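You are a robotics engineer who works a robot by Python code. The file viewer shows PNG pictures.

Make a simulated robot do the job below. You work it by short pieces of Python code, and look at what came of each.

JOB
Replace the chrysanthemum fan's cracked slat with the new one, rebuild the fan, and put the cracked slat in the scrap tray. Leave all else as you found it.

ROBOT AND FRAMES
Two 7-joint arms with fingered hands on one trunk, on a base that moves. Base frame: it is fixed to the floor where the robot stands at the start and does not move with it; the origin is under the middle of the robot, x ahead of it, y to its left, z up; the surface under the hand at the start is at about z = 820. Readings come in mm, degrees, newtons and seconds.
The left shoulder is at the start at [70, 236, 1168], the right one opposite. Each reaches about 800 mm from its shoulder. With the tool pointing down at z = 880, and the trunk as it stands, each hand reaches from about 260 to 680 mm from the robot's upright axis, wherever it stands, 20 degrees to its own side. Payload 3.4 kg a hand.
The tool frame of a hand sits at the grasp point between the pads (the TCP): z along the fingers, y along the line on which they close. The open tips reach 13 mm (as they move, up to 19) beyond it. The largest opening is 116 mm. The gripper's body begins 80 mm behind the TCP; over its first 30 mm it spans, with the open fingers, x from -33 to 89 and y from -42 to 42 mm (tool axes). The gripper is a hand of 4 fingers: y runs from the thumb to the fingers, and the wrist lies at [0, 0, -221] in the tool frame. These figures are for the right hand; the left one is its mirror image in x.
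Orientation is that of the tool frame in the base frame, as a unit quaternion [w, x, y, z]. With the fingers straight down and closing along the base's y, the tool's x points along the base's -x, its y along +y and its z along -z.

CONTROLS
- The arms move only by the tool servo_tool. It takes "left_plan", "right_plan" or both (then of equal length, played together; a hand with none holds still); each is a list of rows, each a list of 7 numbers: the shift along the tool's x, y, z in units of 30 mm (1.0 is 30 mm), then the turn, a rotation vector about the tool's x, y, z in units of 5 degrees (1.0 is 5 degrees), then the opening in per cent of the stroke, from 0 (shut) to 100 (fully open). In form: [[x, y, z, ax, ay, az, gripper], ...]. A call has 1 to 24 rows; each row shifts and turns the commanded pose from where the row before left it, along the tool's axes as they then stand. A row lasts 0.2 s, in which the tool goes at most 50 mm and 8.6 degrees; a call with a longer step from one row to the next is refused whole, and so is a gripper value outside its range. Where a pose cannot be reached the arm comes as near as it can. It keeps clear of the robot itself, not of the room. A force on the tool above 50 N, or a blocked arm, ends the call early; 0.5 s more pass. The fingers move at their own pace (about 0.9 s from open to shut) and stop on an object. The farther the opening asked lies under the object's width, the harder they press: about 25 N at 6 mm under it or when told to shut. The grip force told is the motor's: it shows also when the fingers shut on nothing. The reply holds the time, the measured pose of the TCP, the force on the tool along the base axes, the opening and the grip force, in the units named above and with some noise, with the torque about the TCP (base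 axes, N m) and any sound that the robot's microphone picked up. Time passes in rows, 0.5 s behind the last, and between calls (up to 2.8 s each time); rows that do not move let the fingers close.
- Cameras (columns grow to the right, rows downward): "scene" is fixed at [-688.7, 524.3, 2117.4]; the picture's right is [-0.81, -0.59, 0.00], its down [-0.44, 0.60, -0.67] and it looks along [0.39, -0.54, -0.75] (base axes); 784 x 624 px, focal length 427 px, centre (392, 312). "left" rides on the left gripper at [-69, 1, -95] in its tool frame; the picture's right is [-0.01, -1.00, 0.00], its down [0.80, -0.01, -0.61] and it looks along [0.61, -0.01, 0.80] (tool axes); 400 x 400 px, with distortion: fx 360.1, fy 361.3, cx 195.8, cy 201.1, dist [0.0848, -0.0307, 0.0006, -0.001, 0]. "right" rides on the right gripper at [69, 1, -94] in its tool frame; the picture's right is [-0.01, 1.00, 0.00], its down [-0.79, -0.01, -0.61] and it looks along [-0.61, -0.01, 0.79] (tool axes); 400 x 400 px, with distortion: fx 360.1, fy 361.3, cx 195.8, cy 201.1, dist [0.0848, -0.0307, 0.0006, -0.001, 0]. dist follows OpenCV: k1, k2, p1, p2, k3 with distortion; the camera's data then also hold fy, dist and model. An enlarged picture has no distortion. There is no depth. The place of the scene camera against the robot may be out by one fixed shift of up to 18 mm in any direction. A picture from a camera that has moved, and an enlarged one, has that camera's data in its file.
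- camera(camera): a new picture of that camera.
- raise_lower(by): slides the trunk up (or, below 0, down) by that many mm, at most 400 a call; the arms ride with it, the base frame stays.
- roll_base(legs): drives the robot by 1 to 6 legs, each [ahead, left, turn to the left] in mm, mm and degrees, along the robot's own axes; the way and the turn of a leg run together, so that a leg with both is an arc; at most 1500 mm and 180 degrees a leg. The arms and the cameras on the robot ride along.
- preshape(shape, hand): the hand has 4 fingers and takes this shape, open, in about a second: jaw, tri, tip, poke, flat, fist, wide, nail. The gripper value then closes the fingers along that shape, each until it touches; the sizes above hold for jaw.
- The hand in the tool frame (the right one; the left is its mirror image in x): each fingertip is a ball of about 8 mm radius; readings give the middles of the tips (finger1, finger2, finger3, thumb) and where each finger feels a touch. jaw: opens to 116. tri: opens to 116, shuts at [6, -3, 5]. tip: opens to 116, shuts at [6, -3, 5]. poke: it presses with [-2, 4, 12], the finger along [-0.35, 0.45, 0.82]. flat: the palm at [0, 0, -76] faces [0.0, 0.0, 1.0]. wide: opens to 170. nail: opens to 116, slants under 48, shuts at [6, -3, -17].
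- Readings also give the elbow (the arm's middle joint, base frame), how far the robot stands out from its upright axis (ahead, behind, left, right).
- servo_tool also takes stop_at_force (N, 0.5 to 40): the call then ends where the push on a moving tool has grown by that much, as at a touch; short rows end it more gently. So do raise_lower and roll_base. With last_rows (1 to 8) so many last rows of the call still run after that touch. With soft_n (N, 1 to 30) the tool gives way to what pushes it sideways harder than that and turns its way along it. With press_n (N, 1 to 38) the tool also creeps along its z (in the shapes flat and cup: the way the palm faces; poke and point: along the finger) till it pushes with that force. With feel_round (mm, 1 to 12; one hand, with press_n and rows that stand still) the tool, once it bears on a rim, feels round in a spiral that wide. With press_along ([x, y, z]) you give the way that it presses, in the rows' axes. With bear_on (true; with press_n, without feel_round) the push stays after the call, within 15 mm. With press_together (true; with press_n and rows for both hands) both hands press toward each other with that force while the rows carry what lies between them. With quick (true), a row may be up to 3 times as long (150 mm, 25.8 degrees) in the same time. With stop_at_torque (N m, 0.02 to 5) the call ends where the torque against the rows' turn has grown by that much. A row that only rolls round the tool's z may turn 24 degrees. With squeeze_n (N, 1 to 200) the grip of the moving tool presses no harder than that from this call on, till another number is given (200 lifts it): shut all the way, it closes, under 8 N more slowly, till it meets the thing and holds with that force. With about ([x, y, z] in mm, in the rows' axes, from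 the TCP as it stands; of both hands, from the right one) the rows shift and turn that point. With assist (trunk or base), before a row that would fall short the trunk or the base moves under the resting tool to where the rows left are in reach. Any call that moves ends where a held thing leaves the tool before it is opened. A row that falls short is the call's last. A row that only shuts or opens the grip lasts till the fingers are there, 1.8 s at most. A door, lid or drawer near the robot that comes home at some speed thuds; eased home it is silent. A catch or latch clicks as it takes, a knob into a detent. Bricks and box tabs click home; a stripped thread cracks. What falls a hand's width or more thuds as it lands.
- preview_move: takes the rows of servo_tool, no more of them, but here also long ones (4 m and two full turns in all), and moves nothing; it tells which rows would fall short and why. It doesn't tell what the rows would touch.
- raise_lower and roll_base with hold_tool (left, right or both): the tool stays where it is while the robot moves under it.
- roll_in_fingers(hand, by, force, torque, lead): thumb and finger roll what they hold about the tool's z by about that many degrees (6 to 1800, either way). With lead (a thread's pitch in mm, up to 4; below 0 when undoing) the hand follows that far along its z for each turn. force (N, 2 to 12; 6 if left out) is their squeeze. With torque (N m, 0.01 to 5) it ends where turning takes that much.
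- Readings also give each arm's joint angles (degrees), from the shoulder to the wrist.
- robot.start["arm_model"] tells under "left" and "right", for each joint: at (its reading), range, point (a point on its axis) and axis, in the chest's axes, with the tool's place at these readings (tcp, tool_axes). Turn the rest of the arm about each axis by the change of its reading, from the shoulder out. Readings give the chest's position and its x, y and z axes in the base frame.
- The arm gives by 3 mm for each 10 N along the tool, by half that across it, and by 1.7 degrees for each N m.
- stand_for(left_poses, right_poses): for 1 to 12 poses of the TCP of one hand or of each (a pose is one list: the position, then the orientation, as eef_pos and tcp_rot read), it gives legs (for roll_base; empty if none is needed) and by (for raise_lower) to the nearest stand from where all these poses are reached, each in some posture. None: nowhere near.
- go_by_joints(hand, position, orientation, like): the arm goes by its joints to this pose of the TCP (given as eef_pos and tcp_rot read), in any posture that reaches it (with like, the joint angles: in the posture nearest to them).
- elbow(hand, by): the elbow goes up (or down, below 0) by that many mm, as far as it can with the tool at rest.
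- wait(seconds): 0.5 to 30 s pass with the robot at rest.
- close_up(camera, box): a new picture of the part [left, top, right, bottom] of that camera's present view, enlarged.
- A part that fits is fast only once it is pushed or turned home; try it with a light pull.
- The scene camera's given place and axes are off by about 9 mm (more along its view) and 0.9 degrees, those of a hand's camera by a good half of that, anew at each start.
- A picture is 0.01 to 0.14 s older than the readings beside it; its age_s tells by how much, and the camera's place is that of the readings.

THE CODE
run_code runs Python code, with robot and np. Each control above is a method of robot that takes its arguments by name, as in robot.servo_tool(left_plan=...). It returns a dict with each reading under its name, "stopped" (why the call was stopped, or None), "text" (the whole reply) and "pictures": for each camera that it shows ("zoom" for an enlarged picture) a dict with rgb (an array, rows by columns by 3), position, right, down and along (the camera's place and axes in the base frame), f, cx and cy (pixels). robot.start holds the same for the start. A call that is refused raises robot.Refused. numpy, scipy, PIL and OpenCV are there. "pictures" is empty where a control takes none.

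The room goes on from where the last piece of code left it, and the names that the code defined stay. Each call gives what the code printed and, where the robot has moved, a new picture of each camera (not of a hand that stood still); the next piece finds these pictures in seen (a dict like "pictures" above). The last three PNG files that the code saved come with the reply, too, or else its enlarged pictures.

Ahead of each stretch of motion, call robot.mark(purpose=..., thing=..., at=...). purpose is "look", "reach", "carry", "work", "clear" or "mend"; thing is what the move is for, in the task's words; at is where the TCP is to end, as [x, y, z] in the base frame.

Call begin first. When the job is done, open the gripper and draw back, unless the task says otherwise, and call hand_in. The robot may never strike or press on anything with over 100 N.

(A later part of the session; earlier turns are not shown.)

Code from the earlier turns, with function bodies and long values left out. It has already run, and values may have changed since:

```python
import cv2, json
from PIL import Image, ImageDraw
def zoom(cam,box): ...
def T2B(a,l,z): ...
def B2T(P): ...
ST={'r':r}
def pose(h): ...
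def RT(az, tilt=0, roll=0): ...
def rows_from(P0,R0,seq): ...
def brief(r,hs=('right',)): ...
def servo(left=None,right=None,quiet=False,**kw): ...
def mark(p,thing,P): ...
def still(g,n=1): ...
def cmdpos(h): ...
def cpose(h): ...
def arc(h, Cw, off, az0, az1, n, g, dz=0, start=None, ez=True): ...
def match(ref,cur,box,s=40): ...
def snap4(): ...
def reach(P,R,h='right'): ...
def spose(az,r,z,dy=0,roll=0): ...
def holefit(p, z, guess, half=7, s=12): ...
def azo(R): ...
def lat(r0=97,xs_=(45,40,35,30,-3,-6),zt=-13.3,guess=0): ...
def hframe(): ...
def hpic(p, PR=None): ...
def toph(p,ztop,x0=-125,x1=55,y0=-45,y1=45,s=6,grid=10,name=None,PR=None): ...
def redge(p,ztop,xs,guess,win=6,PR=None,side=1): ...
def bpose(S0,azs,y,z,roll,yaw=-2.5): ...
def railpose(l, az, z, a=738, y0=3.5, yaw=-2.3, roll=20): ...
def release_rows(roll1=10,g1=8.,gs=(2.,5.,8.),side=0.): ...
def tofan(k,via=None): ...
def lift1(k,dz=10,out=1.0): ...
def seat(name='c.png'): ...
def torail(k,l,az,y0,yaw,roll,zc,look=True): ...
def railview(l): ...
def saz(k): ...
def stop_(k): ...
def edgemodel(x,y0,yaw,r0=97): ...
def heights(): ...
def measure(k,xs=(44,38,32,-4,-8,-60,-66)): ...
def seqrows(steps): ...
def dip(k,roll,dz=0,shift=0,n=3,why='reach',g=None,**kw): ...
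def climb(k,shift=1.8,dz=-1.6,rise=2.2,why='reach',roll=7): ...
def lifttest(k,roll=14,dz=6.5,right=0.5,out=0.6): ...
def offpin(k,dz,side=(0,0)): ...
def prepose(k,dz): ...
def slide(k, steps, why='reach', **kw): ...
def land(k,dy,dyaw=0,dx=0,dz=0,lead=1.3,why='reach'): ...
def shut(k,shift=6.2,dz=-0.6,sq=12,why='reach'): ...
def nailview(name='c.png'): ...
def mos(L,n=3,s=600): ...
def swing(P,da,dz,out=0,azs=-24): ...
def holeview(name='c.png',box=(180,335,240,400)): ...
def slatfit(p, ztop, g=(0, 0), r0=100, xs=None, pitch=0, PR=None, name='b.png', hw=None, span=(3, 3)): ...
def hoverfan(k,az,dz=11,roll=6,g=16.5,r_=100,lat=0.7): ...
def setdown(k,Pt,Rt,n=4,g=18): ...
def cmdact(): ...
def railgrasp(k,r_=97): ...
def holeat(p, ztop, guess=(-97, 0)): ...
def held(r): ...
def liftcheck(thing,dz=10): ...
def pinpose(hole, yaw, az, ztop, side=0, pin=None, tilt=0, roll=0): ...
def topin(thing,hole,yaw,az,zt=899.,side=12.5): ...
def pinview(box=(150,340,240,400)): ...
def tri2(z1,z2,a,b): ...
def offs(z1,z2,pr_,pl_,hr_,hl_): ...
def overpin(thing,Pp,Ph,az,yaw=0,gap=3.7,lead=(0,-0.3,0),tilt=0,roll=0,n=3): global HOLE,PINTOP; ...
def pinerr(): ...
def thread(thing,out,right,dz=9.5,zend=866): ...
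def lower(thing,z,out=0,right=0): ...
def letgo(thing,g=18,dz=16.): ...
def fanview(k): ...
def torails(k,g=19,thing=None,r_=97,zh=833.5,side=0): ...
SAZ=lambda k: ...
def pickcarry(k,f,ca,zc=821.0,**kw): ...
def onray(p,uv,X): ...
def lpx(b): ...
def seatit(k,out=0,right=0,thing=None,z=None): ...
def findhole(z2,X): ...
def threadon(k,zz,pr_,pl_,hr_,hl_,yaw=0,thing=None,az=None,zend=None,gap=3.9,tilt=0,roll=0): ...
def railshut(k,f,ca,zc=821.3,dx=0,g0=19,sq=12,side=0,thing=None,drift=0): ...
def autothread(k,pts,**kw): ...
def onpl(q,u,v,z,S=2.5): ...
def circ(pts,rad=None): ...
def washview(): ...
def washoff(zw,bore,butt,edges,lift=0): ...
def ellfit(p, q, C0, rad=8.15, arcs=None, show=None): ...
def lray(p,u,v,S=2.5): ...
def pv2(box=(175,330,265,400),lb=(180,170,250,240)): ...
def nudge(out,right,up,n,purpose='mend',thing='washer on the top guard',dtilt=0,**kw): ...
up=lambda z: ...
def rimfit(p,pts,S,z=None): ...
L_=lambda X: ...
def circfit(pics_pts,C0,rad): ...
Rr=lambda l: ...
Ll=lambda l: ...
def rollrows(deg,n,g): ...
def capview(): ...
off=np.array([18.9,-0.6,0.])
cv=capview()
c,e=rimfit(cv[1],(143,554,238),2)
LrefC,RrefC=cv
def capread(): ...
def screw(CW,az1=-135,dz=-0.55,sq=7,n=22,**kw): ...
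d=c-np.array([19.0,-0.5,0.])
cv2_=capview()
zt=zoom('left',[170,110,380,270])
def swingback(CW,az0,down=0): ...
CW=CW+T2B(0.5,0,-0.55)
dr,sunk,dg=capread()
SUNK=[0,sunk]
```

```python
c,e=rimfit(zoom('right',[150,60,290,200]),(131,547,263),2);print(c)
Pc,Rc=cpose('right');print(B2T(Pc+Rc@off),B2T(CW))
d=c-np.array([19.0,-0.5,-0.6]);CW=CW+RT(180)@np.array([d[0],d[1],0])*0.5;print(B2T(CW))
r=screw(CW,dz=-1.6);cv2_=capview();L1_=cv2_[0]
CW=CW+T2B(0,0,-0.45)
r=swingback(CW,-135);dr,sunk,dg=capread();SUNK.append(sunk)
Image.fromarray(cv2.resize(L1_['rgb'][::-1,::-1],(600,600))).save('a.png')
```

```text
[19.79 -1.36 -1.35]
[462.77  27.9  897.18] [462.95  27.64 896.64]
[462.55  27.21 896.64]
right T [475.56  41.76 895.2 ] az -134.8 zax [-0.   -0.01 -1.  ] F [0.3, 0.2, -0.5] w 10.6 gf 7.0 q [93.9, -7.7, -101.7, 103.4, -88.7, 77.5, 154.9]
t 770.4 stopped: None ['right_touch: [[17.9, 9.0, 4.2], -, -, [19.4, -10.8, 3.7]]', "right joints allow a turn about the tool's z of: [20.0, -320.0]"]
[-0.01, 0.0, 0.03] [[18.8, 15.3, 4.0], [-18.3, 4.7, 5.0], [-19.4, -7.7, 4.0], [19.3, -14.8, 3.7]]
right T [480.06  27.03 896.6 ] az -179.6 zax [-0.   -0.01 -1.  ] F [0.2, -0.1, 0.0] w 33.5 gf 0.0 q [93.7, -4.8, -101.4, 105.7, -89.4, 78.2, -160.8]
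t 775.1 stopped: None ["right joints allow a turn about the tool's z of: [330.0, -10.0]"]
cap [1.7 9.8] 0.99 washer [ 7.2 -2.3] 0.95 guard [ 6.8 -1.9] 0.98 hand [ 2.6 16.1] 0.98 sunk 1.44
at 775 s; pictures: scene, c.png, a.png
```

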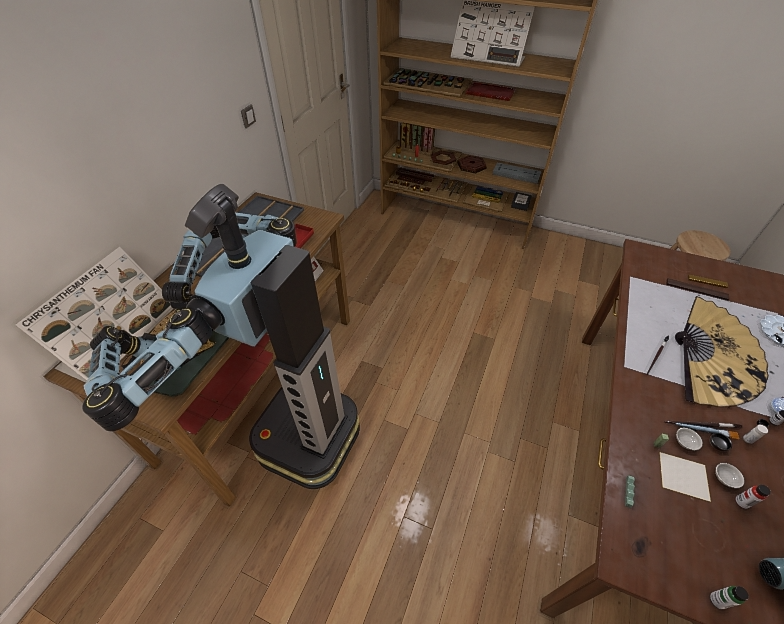

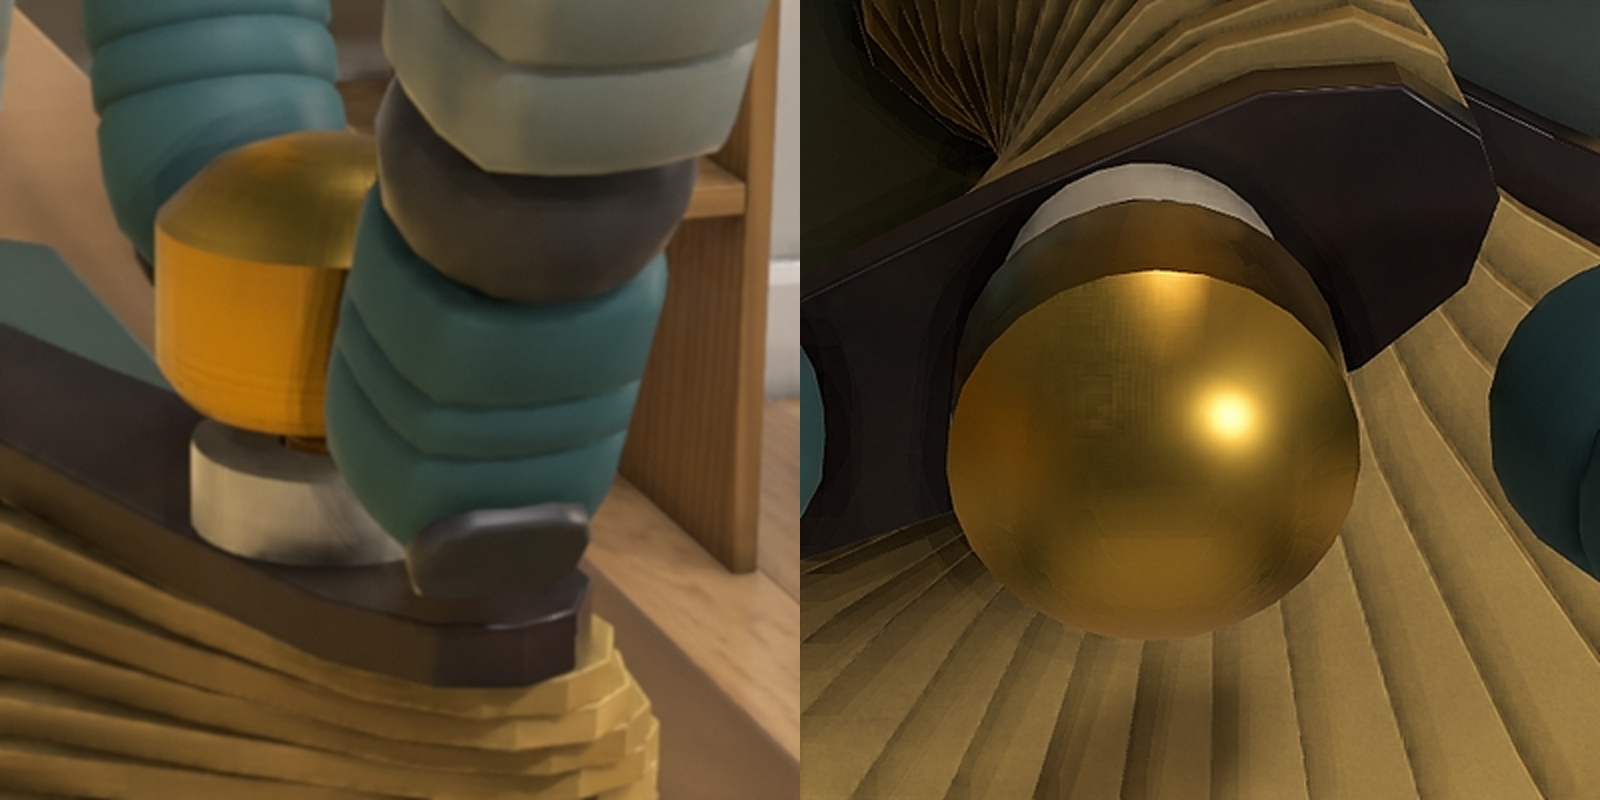

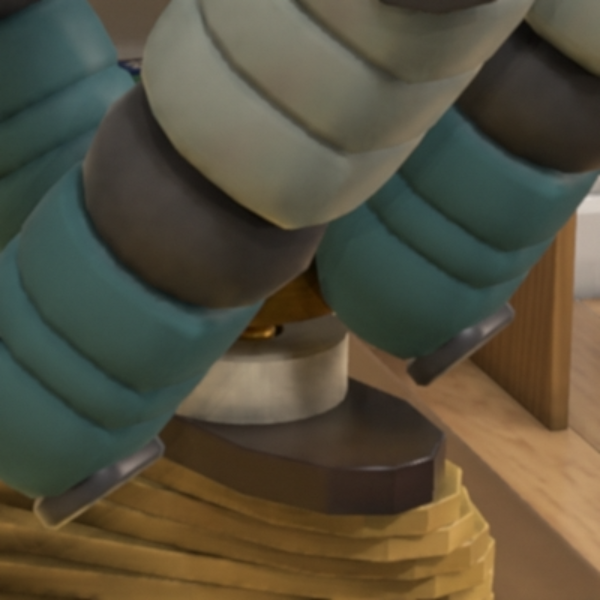

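```python
c,e=rimfit(zoom('right',[150,60,290,200]),(147,561,270),2);print(c)
d=c-np.array([19.0,-0.5,-0.6]);CW=CW+RT(180)@np.array([d[0],d[1],0])*0.5;print(B2T(CW))
def azun(near):
    a=azo(pose('right')[1]);j=ST['r']['right_joint angles'][6];return a+360*np.round((-j+20-a)/360)
r=screw(CW,dz=-1.7,stop_at_torque=0.1);cv2_=capview();L1_=cv2_[0];print(azun(0))
if not r['stopped']:
    CW=CW+T2B(0,0,-0.7)
    r=swingback(CW,-135);dr,sunk,dg=capread();SUNK.append(sunk)
Image.fromarray(cv2.resize(L1_['rgb'][::-1,::-1],(600,600))).save('a.png')
```

```text
[19.31 -0.62 -1.12]
[462.4   27.15 896.19]
right T [476.02  41.05 892.9 ] az -134.8 zax [-0.01 -0.01 -1.  ] F [-1.1, -2.9, 1.1] w 13.3 gf 7.1 q [94.2, -7.8, -101.8, 103.2, -88.3, 77.1, 154.6]
t 780.8 stopped: None ['right_touch: [[19.5, 8.9, 4.3], -, -, [18.2, -10.2, 3.7]]', "right joints allow a turn about the tool's z of: [20.0, -320.0]"]
[-0.03, 0.05, 0.05] [[18.8, 14.7, 4.2], [-19.1, 3.6, 3.1], [-19.3, -7.9, 2.3], [19.4, -15.8, 3.4]]
-134.8025114524267
right T [479.79  28.11 895.5 ] az -179.6 zax [-0.   -0.01 -1.  ] F [-0.5, 0.1, 0.1] w 33.2 gf 0.0 q [93.7, -4.5, -101.3, 106.2, -89.4, 78.2, -160.6]
t 785.5 stopped: None ["right joints allow a turn about the tool's z of: [330.0, -10.0]"]
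cap [ 0.5 15.3] 0.93 washer [ 6.7 -1.2] 0.85 guard [ 6.2 -0.4] 0.97 hand [15.  29.4] 0.96 sunk 1.92
at 785 s; pictures: scene, c.png, a.png
```

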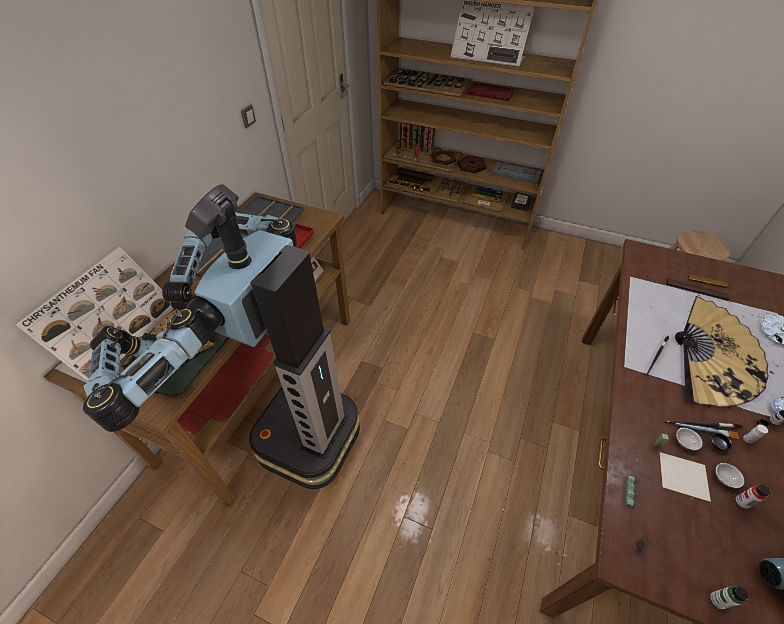

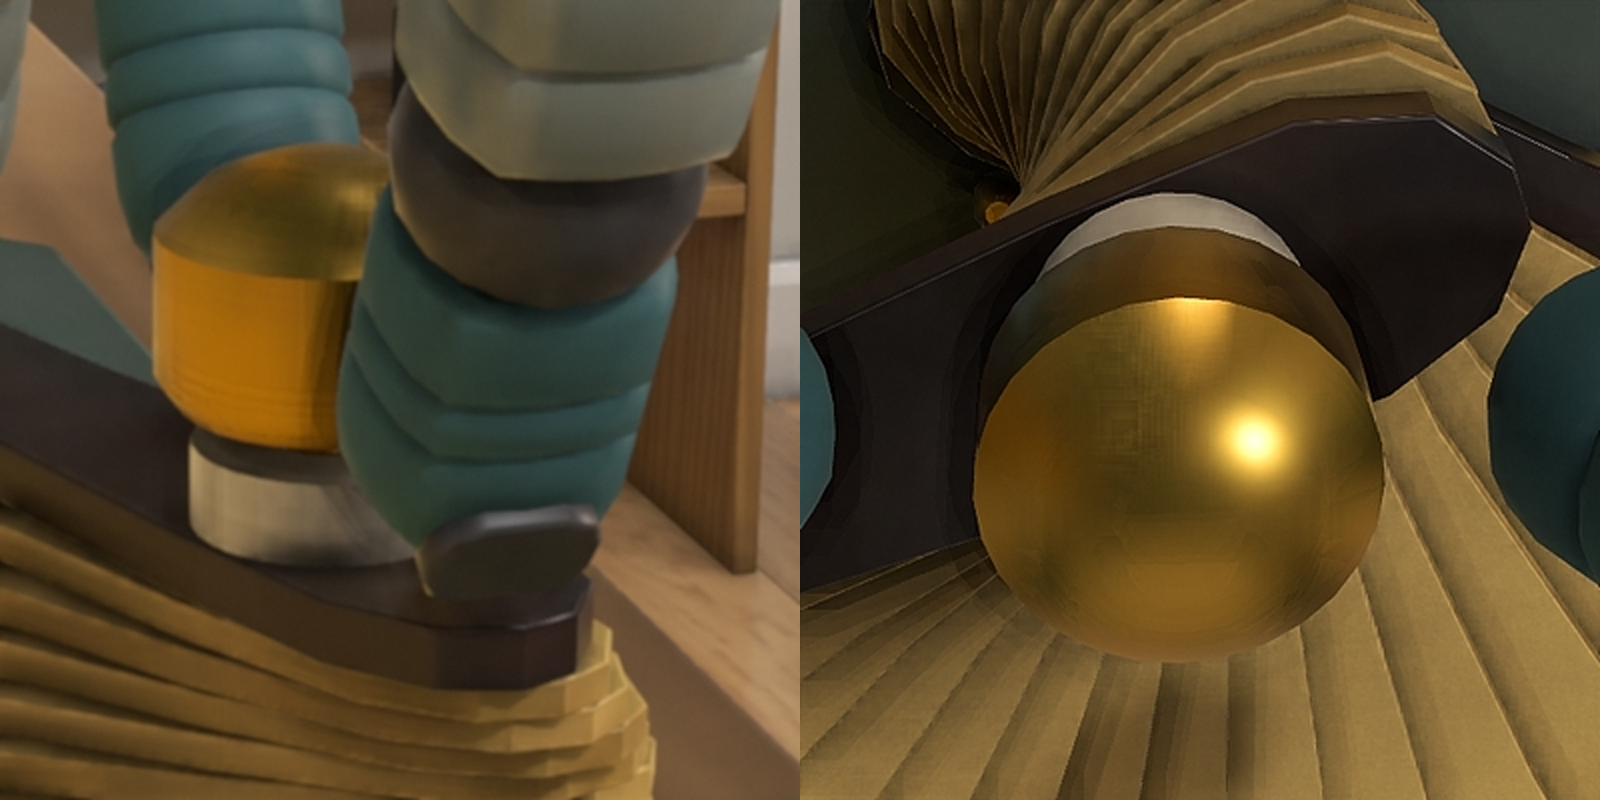

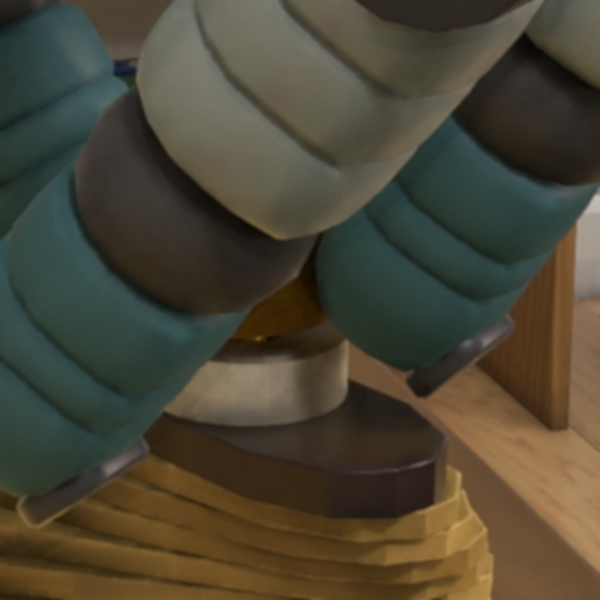

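```python
c,e=rimfit(zoom('right',[150,60,290,200]),(174,584,297),2);print(c)
d=c-np.array([19.0,-0.5,-0.6]);CW=CW+RT(180)@np.array([d[0],d[1],0])*0.75+np.array([0,0,-0.5*d[2]]);print(B2T(CW))
r=screw(CW,dz=-1.5,stop_at_torque=0.1);cv2_=capview();L1_=cv2_[0];print(azun(0))
Image.fromarray(cv2.resize(L1_['rgb'][::-1,::-1],(600,600))).save('a.png')
```

```text
[17.91  0.64 -0.93]
[463.21  28.01 895.66]
right T [476.87  42.09 894.1 ] az -134.7 zax [-0.   -0.01 -1.  ] F [0.9, 0.6, -0.4] w 12.0 gf 6.9 q [93.2, -7.8, -101.3, 103.0, -89.3, 78.1, 154.7]
t 791.4 stopped: None ['right_touch: [[21.2, 9.1, 3.2], -, -, [19.8, -8.9, 3.9]]', "right joints allow a turn about the tool's z of: [10.0, -320.0]"]
[-0.02, -0.04, 0.05] [[19.4, 14.0, 3.3], [-19.4, 6.7, 4.1], [-19.2, -4.5, 4.0], [18.6, -14.1, 3.9]]
-134.70334737603994
at 791 s; pictures: scene, right, c.png, a.png
```

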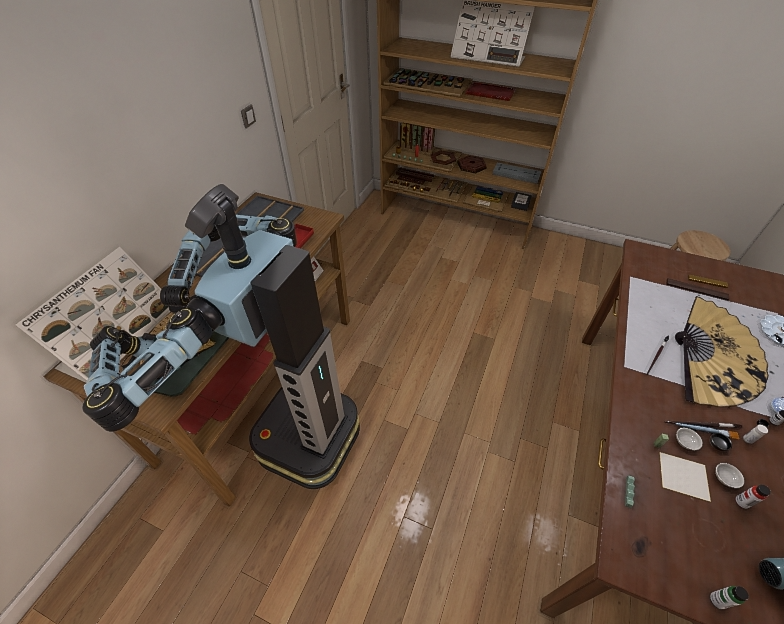

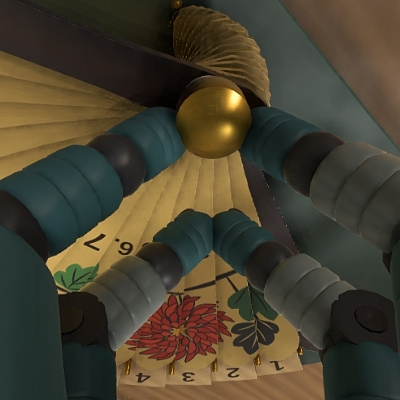

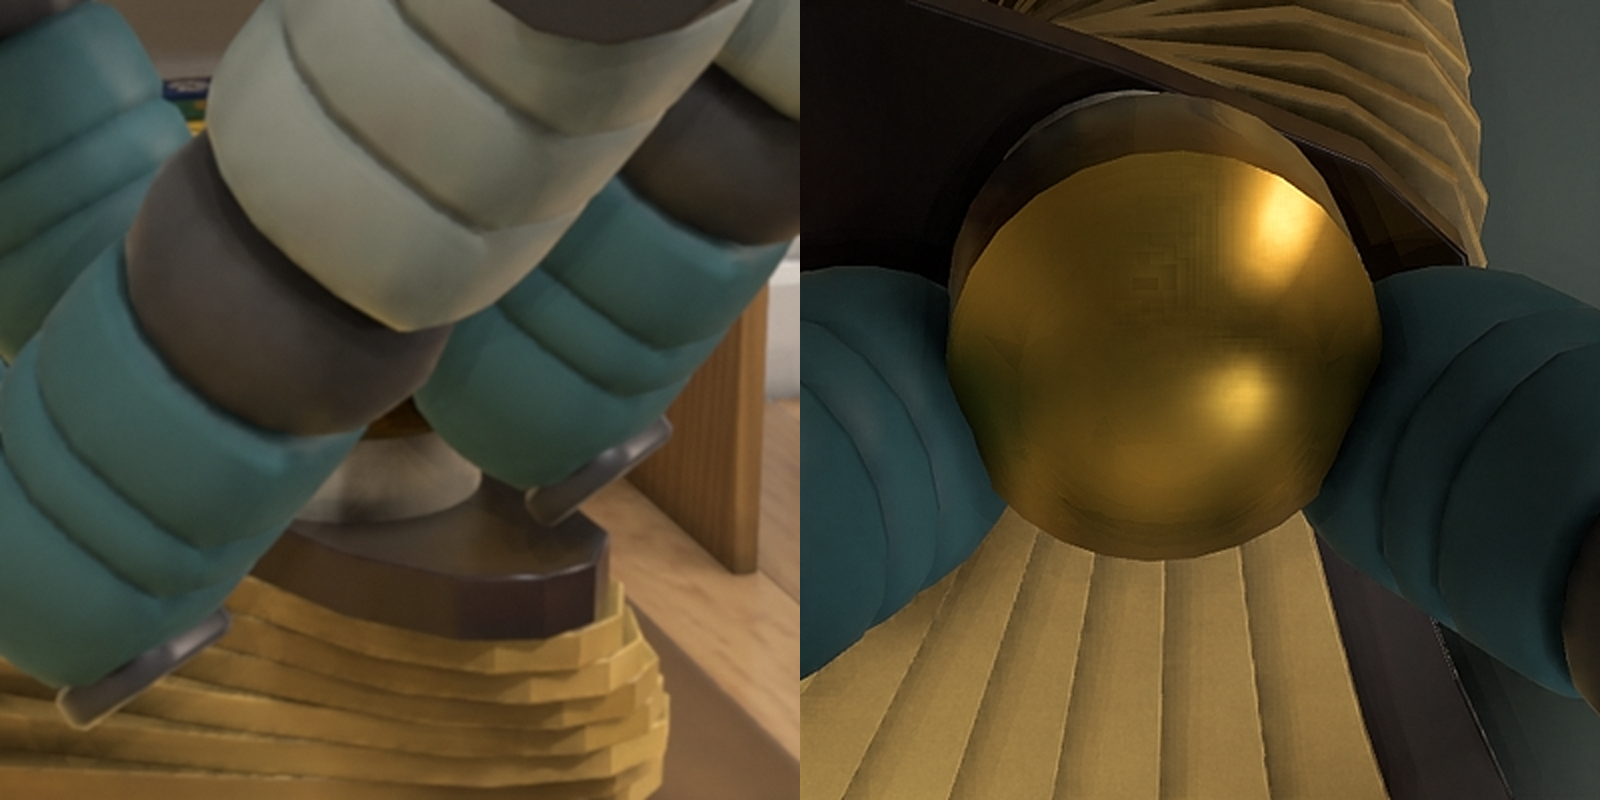

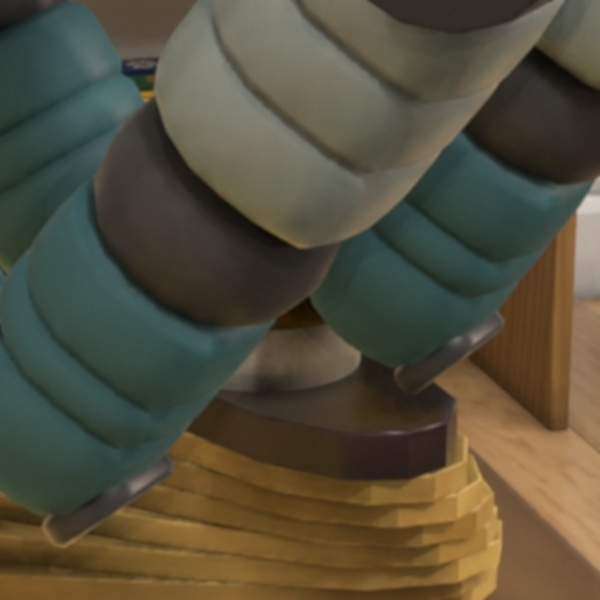

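```python
seat('a.png');c,e=rimfit(cv2_[1],(148,583,150),2);print(c);P,R=pose('right');print(B2T(P+R@c))
zt=zoom('left',[170,110,380,270]);Image.fromarray(cv2.resize(zt['rgb'][::-1,::-1],(1000,1000),interpolation=cv2.INTER_CUBIC)).save('b.png')
zt=zoom('right',[160,220,340,400]);Image.fromarray(cv2.resize(zt['rgb'],(800,800),interpolation=cv2.INTER_CUBIC)).save('c.png')
```

```text
[25.37 -0.24 -2.69]
[459.2   23.91 897.02]
at 791 s; pictures: a.png, b.png, c.png
```

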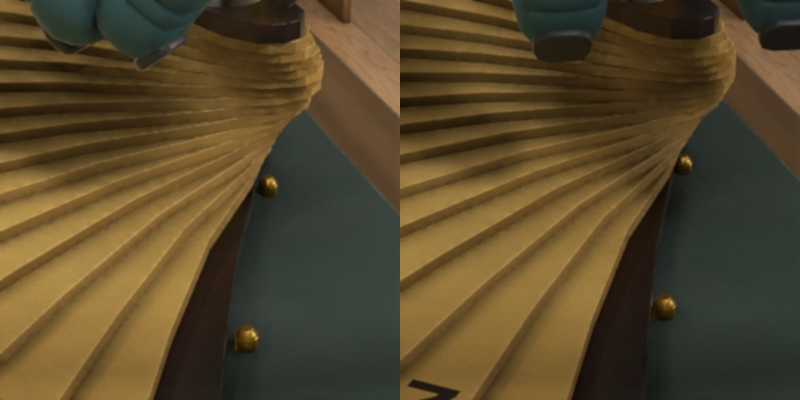

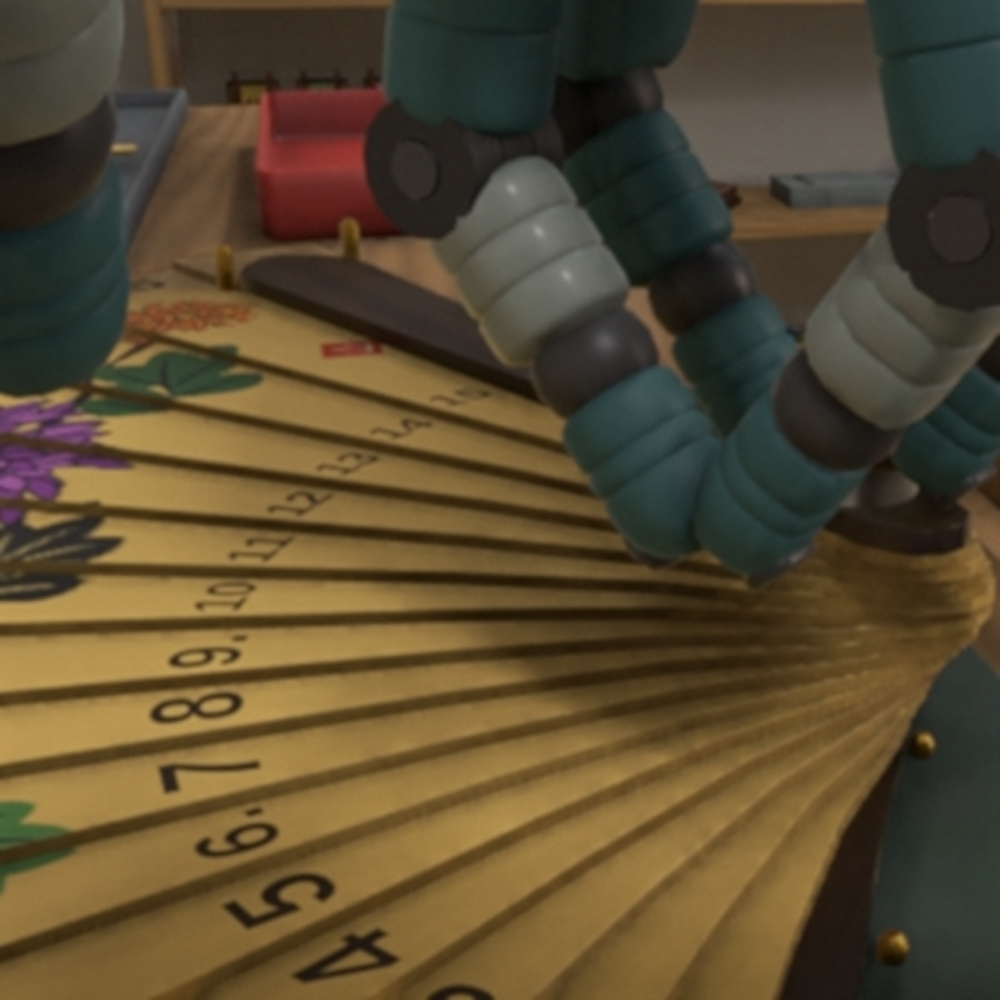

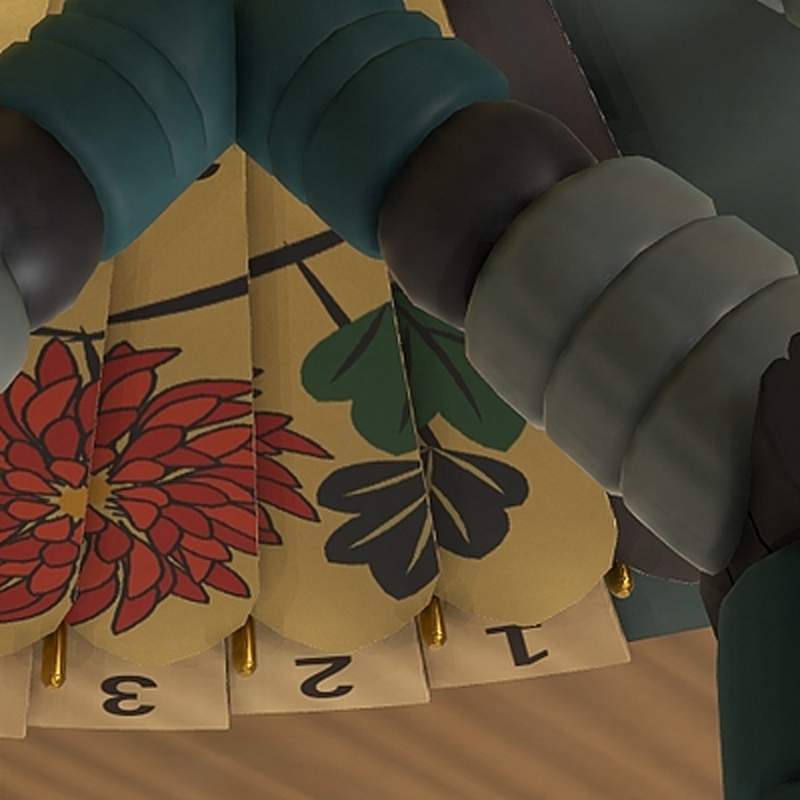

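```python
CW=CW+T2B(-0.4,0,0.3);mark('reach','cap on the fan pin',CW-RT(74)@off)
Pc=cmdpos('right')
r=servo(right=[[0,0,0,0,0,0,12.]]+still(33,1)+arc('right',CW,off,-135,74,12,33,start=(Pc,RT(-135))),quick=True);cmdact()
cv=capview();seat('a.png')
```

```text
right T [456.74  11.65 895.1 ] az 74.3 zax [ 0.   -0.01 -1.  ] F [0.4, -1.0, 0.6] w 38.4 gf 0.0 q [94.3, -2.8, -101.8, 112.7, -90.6, 77.7, -49.6]
t 795.3 stopped: None ["right joints allow a turn about the tool's z of: [220.0, -120.0]"]
cmd-act (out,right,up) [-1.2  2.2  0.7]
at 795 s; pictures: scene, right, c.png, a.png
```

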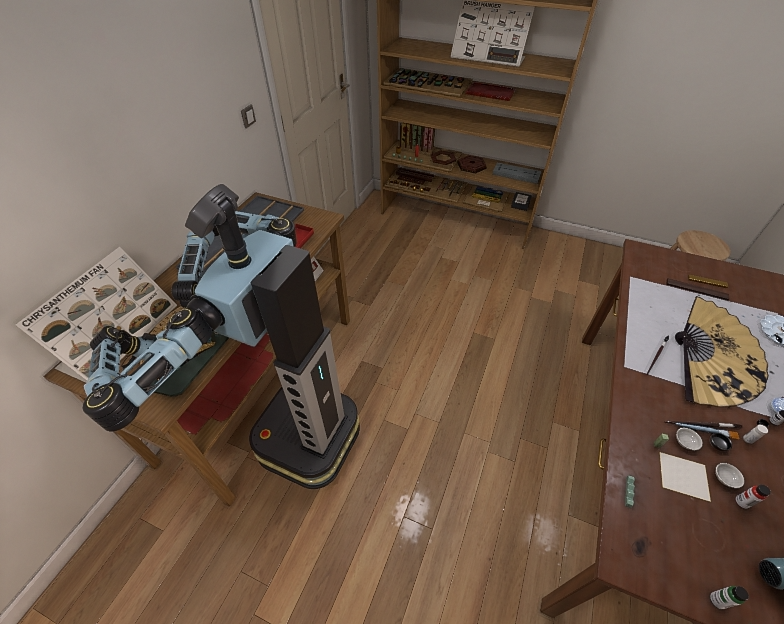

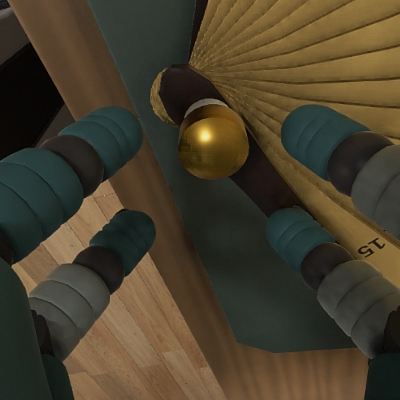

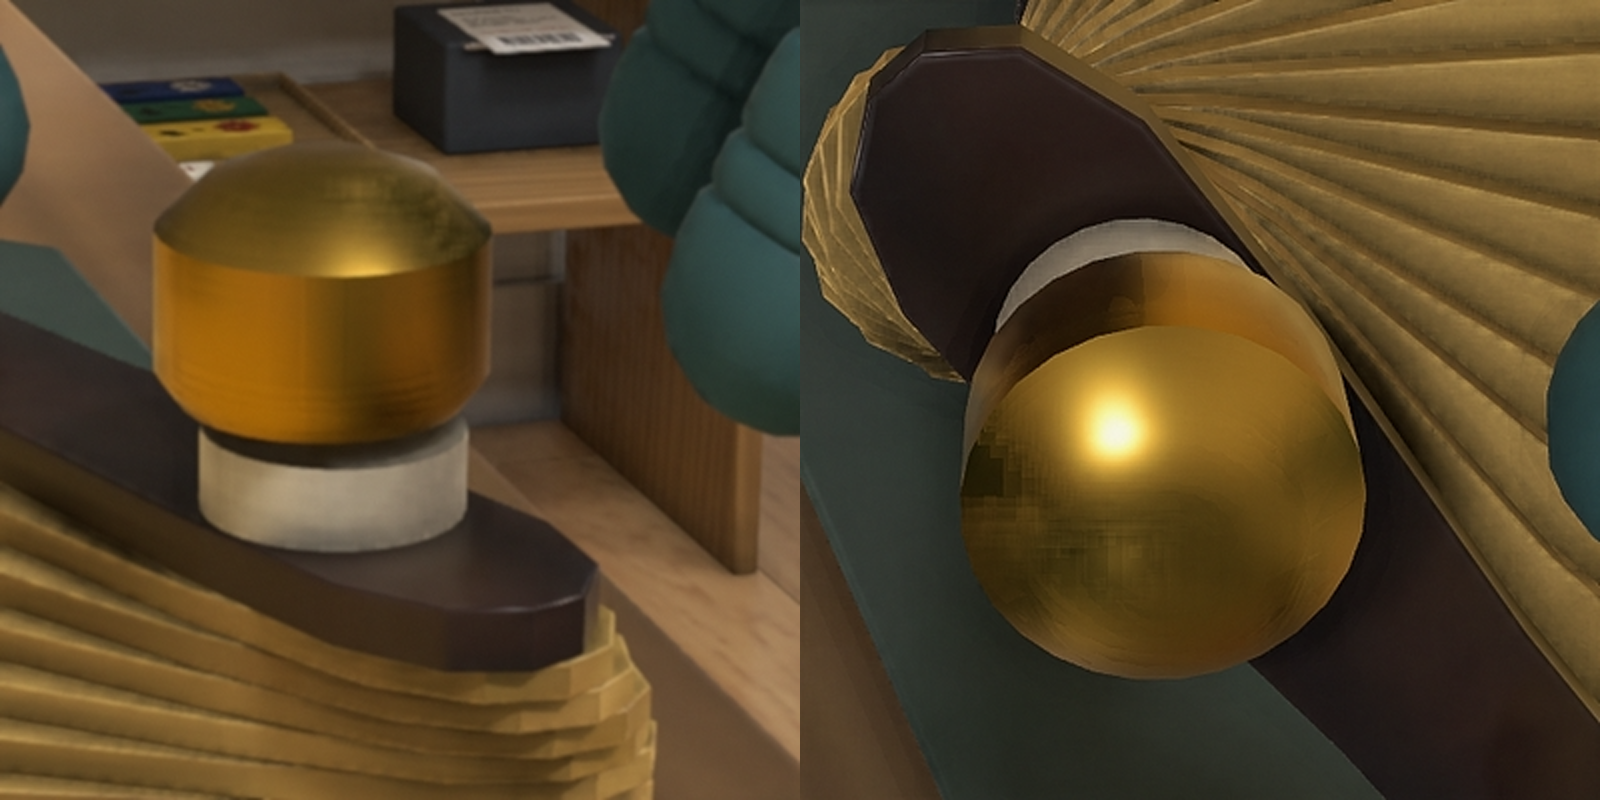

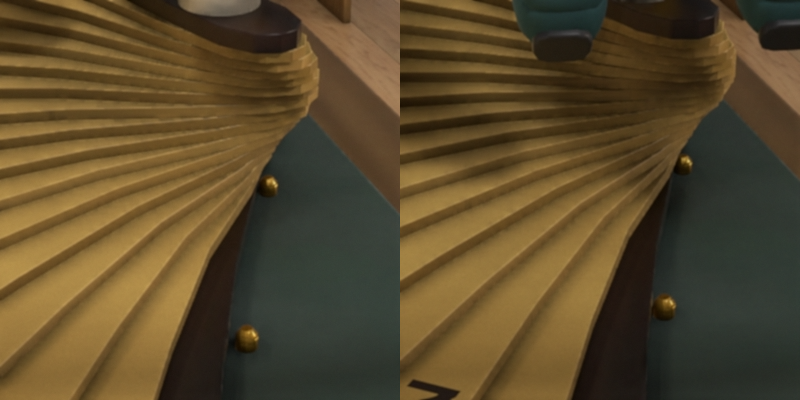

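```python
c,e=rimfit(cv[1],(161,565,325),2);print(c)
Pc,Rc=cpose('right');d=c-np.array([18.9,-0.5,1.2]);Pt=Pc+Rc@d;mark('reach','cap on the fan pin',Pt)
r=servo(right=rows_from(Pc,Rc,[(Pc+Rc@d*0.7,Rc,28),(Pt,Rc,24),(Pt,Rc,24)]));cmdact()
LA=cv[0];cv=capview()
old=np.array(Image.open('pics/186_zoom.png').convert('RGB'))[::-1,::-1]
Image.fromarray(np.hstack([cv2.resize(old,(800,800),interpolation=cv2.INTER_CUBIC),cv2.resize(LA['rgb'][::-1,::-1],(800,800),interpolation=cv2.INTER_CUBIC)])).save('a.png')
```

```text
[16.33 -0.09 -0.15]
right T [457.47   7.59 896.9 ] az 74.2 zax [ 0.   -0.01 -1.  ] F [-0.8, 0.6, -0.6] w 27.9 gf 0.1 q [94.5, -2.1, -101.7, 113.5, -90.6, 77.8, -49.3]
t 796.4 stopped: None ["right joints allow a turn about the tool's z of: [220.0, -120.0]"]
cmd-act (out,right,up) [ 0.1 -0.4  0.2]
at 796 s; pictures: scene, right, c.png, a.png
```

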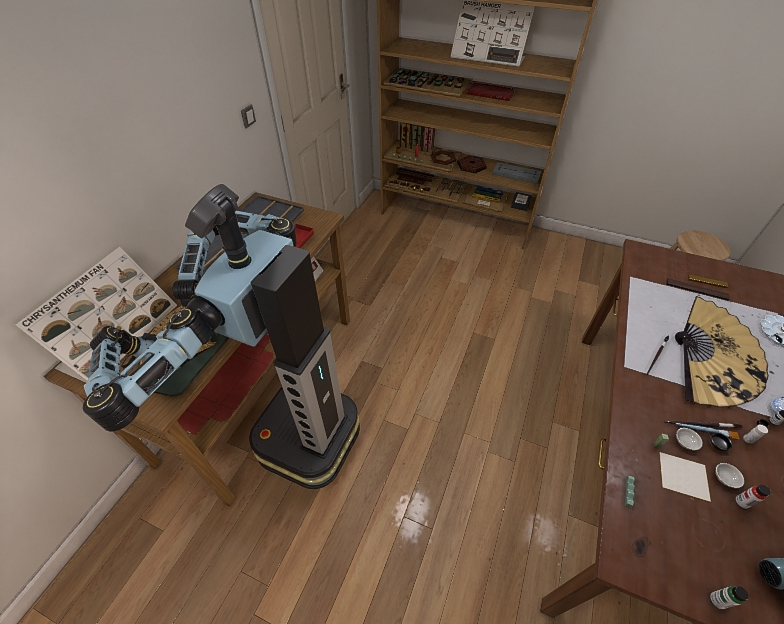

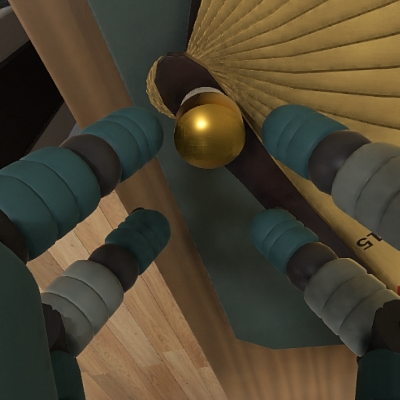

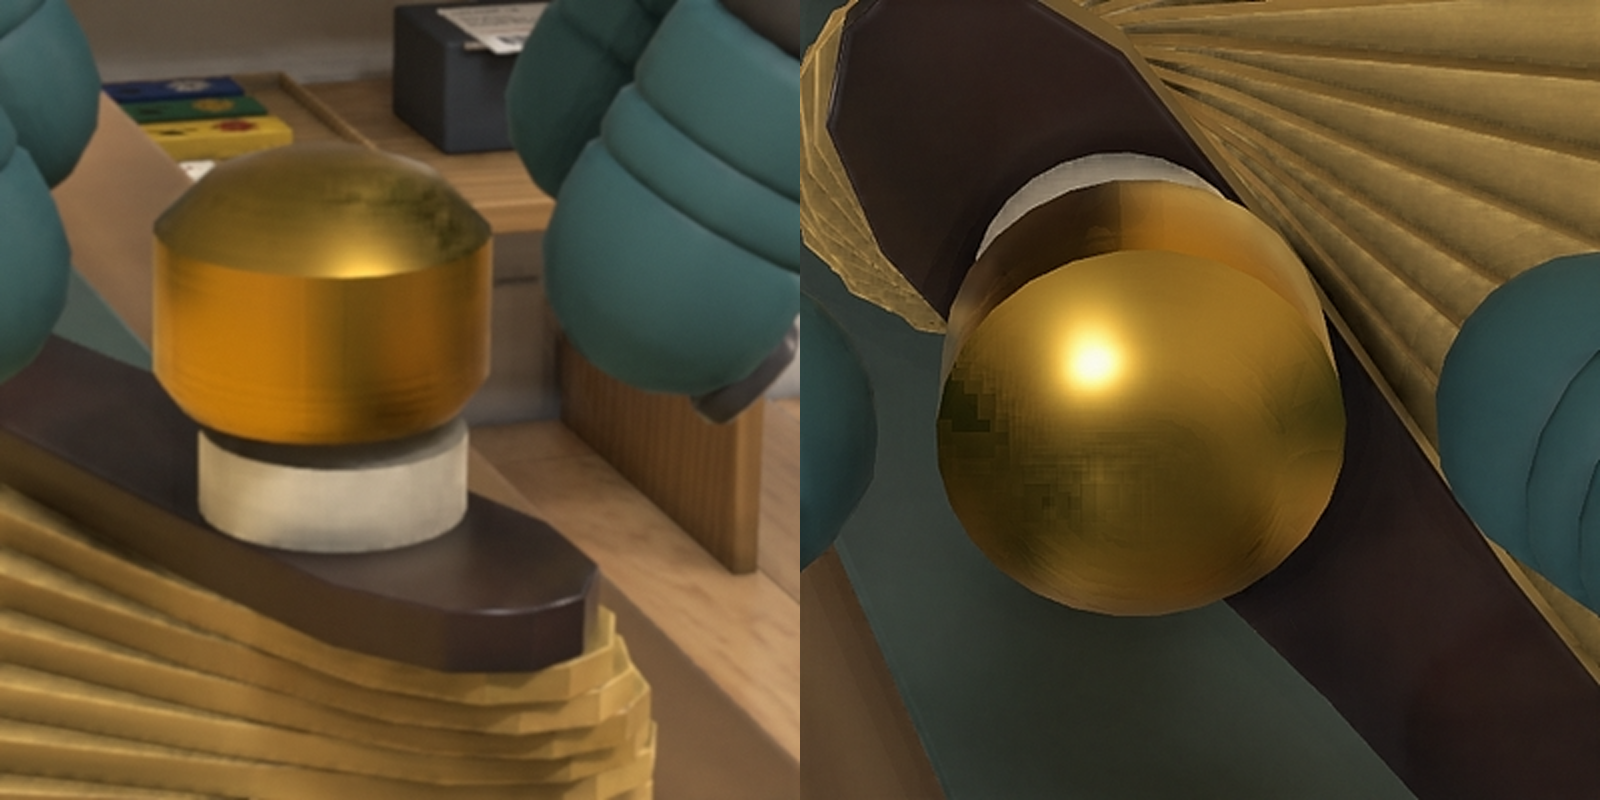

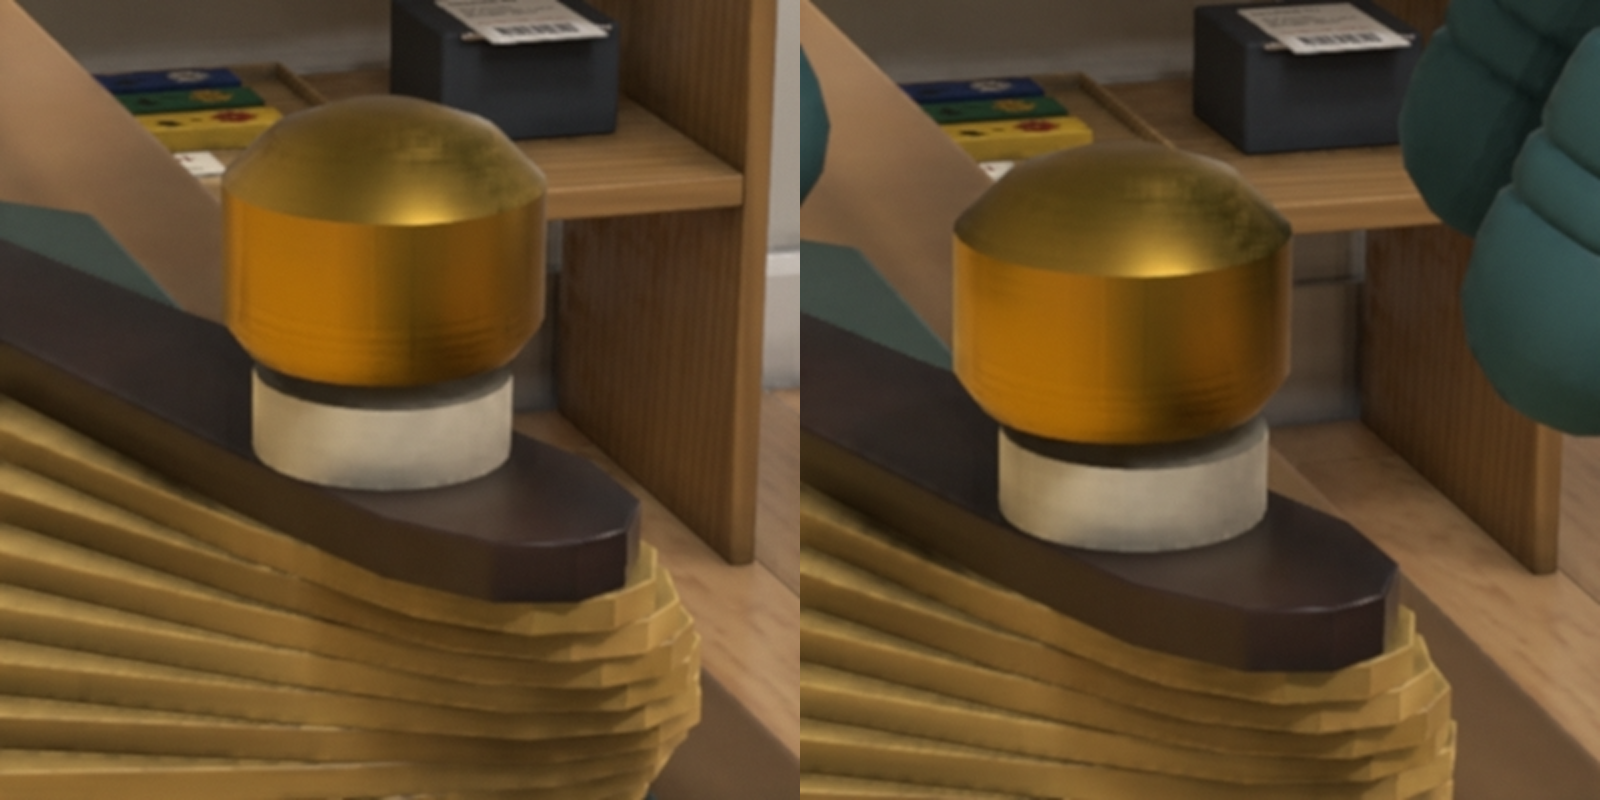

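```python
mark('work','cap on the fan pin',pose('right')[0])
r=servo(right=[[0,-0.5/30,0,0,0,0,21.]]+still(0,1)+[[0,0,1.0/30,0,0,0,0.]],squeeze_n=8,quiet=True);print(r['right_touch'],r['right_wrist_force'],r['right_wrist_torque'])
cvA=capview()
r=servo(right=[[0,0,0,0,0,d_/5,0.] for d_ in [3,5]+[6]*12],about=[18.9,-0.5,0],press_n=2.5,stop_at_torque=0.06);print(r['right_wrist_torque'],r['right_fingertips'])
cvB=capview();seat('a.png')
Image.fromarray(np.hstack([cv2.resize(cvA[0]['rgb'][::-1,::-1],(800,800),interpolation=cv2.INTER_CUBIC),cv2.resize(cvA[1]['rgb'],(800,800),interpolation=cv2.INTER_CUBIC)])).save('b.png')
```

```text
Traceback (most recent call last):
  File "code352", line 2, in <module>
    r=servo(right=[[0,-0.5/30,0,0,0,0,21.]]+still(0,1)+[[0,0,1.0/30,0,0,0,0.]],squeeze_n=8,quiet=True);print(r['right_touch'],r['right_wrist_force'],r['right_wrist_torque'])
                                                                                                             ~^^^^^^^^^^^^^^^
KeyError: 'right_touch'
at 798 s; pictures: scene, right
```

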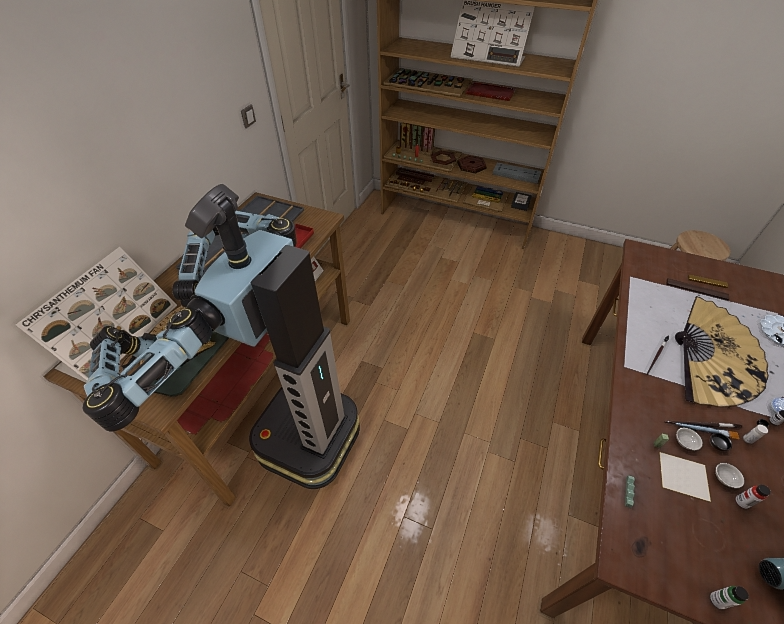

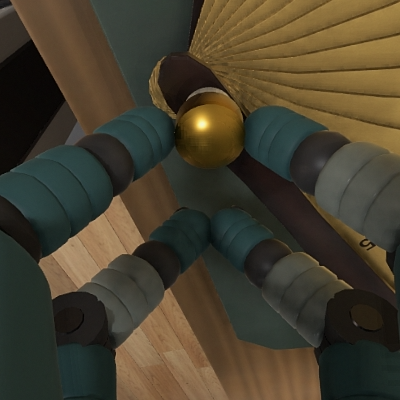

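```python
r=ST['r'];brief(r);print(r['right_fingertips']);cvA=capview()
```

```text
right T [456.07   7.29 895.8 ] az 74.2 zax [ 0.   -0.01 -1.  ] F [0.5, 0.0, -0.8] w 15.1 gf 2.1 q [94.5, -2.3, -101.8, 113.6, -90.6, 77.7, -49.2]
t 797.8 stopped: None ["right joints allow a turn about the tool's z of: [220.0, -120.0]"]
[[18.9, 18.2, 5.5], [-19.4, 8.7, 5.6], [-19.1, -6.8, 3.7], [19.0, -20.7, 5.7]]
at 798 s; pictures: c.png
```

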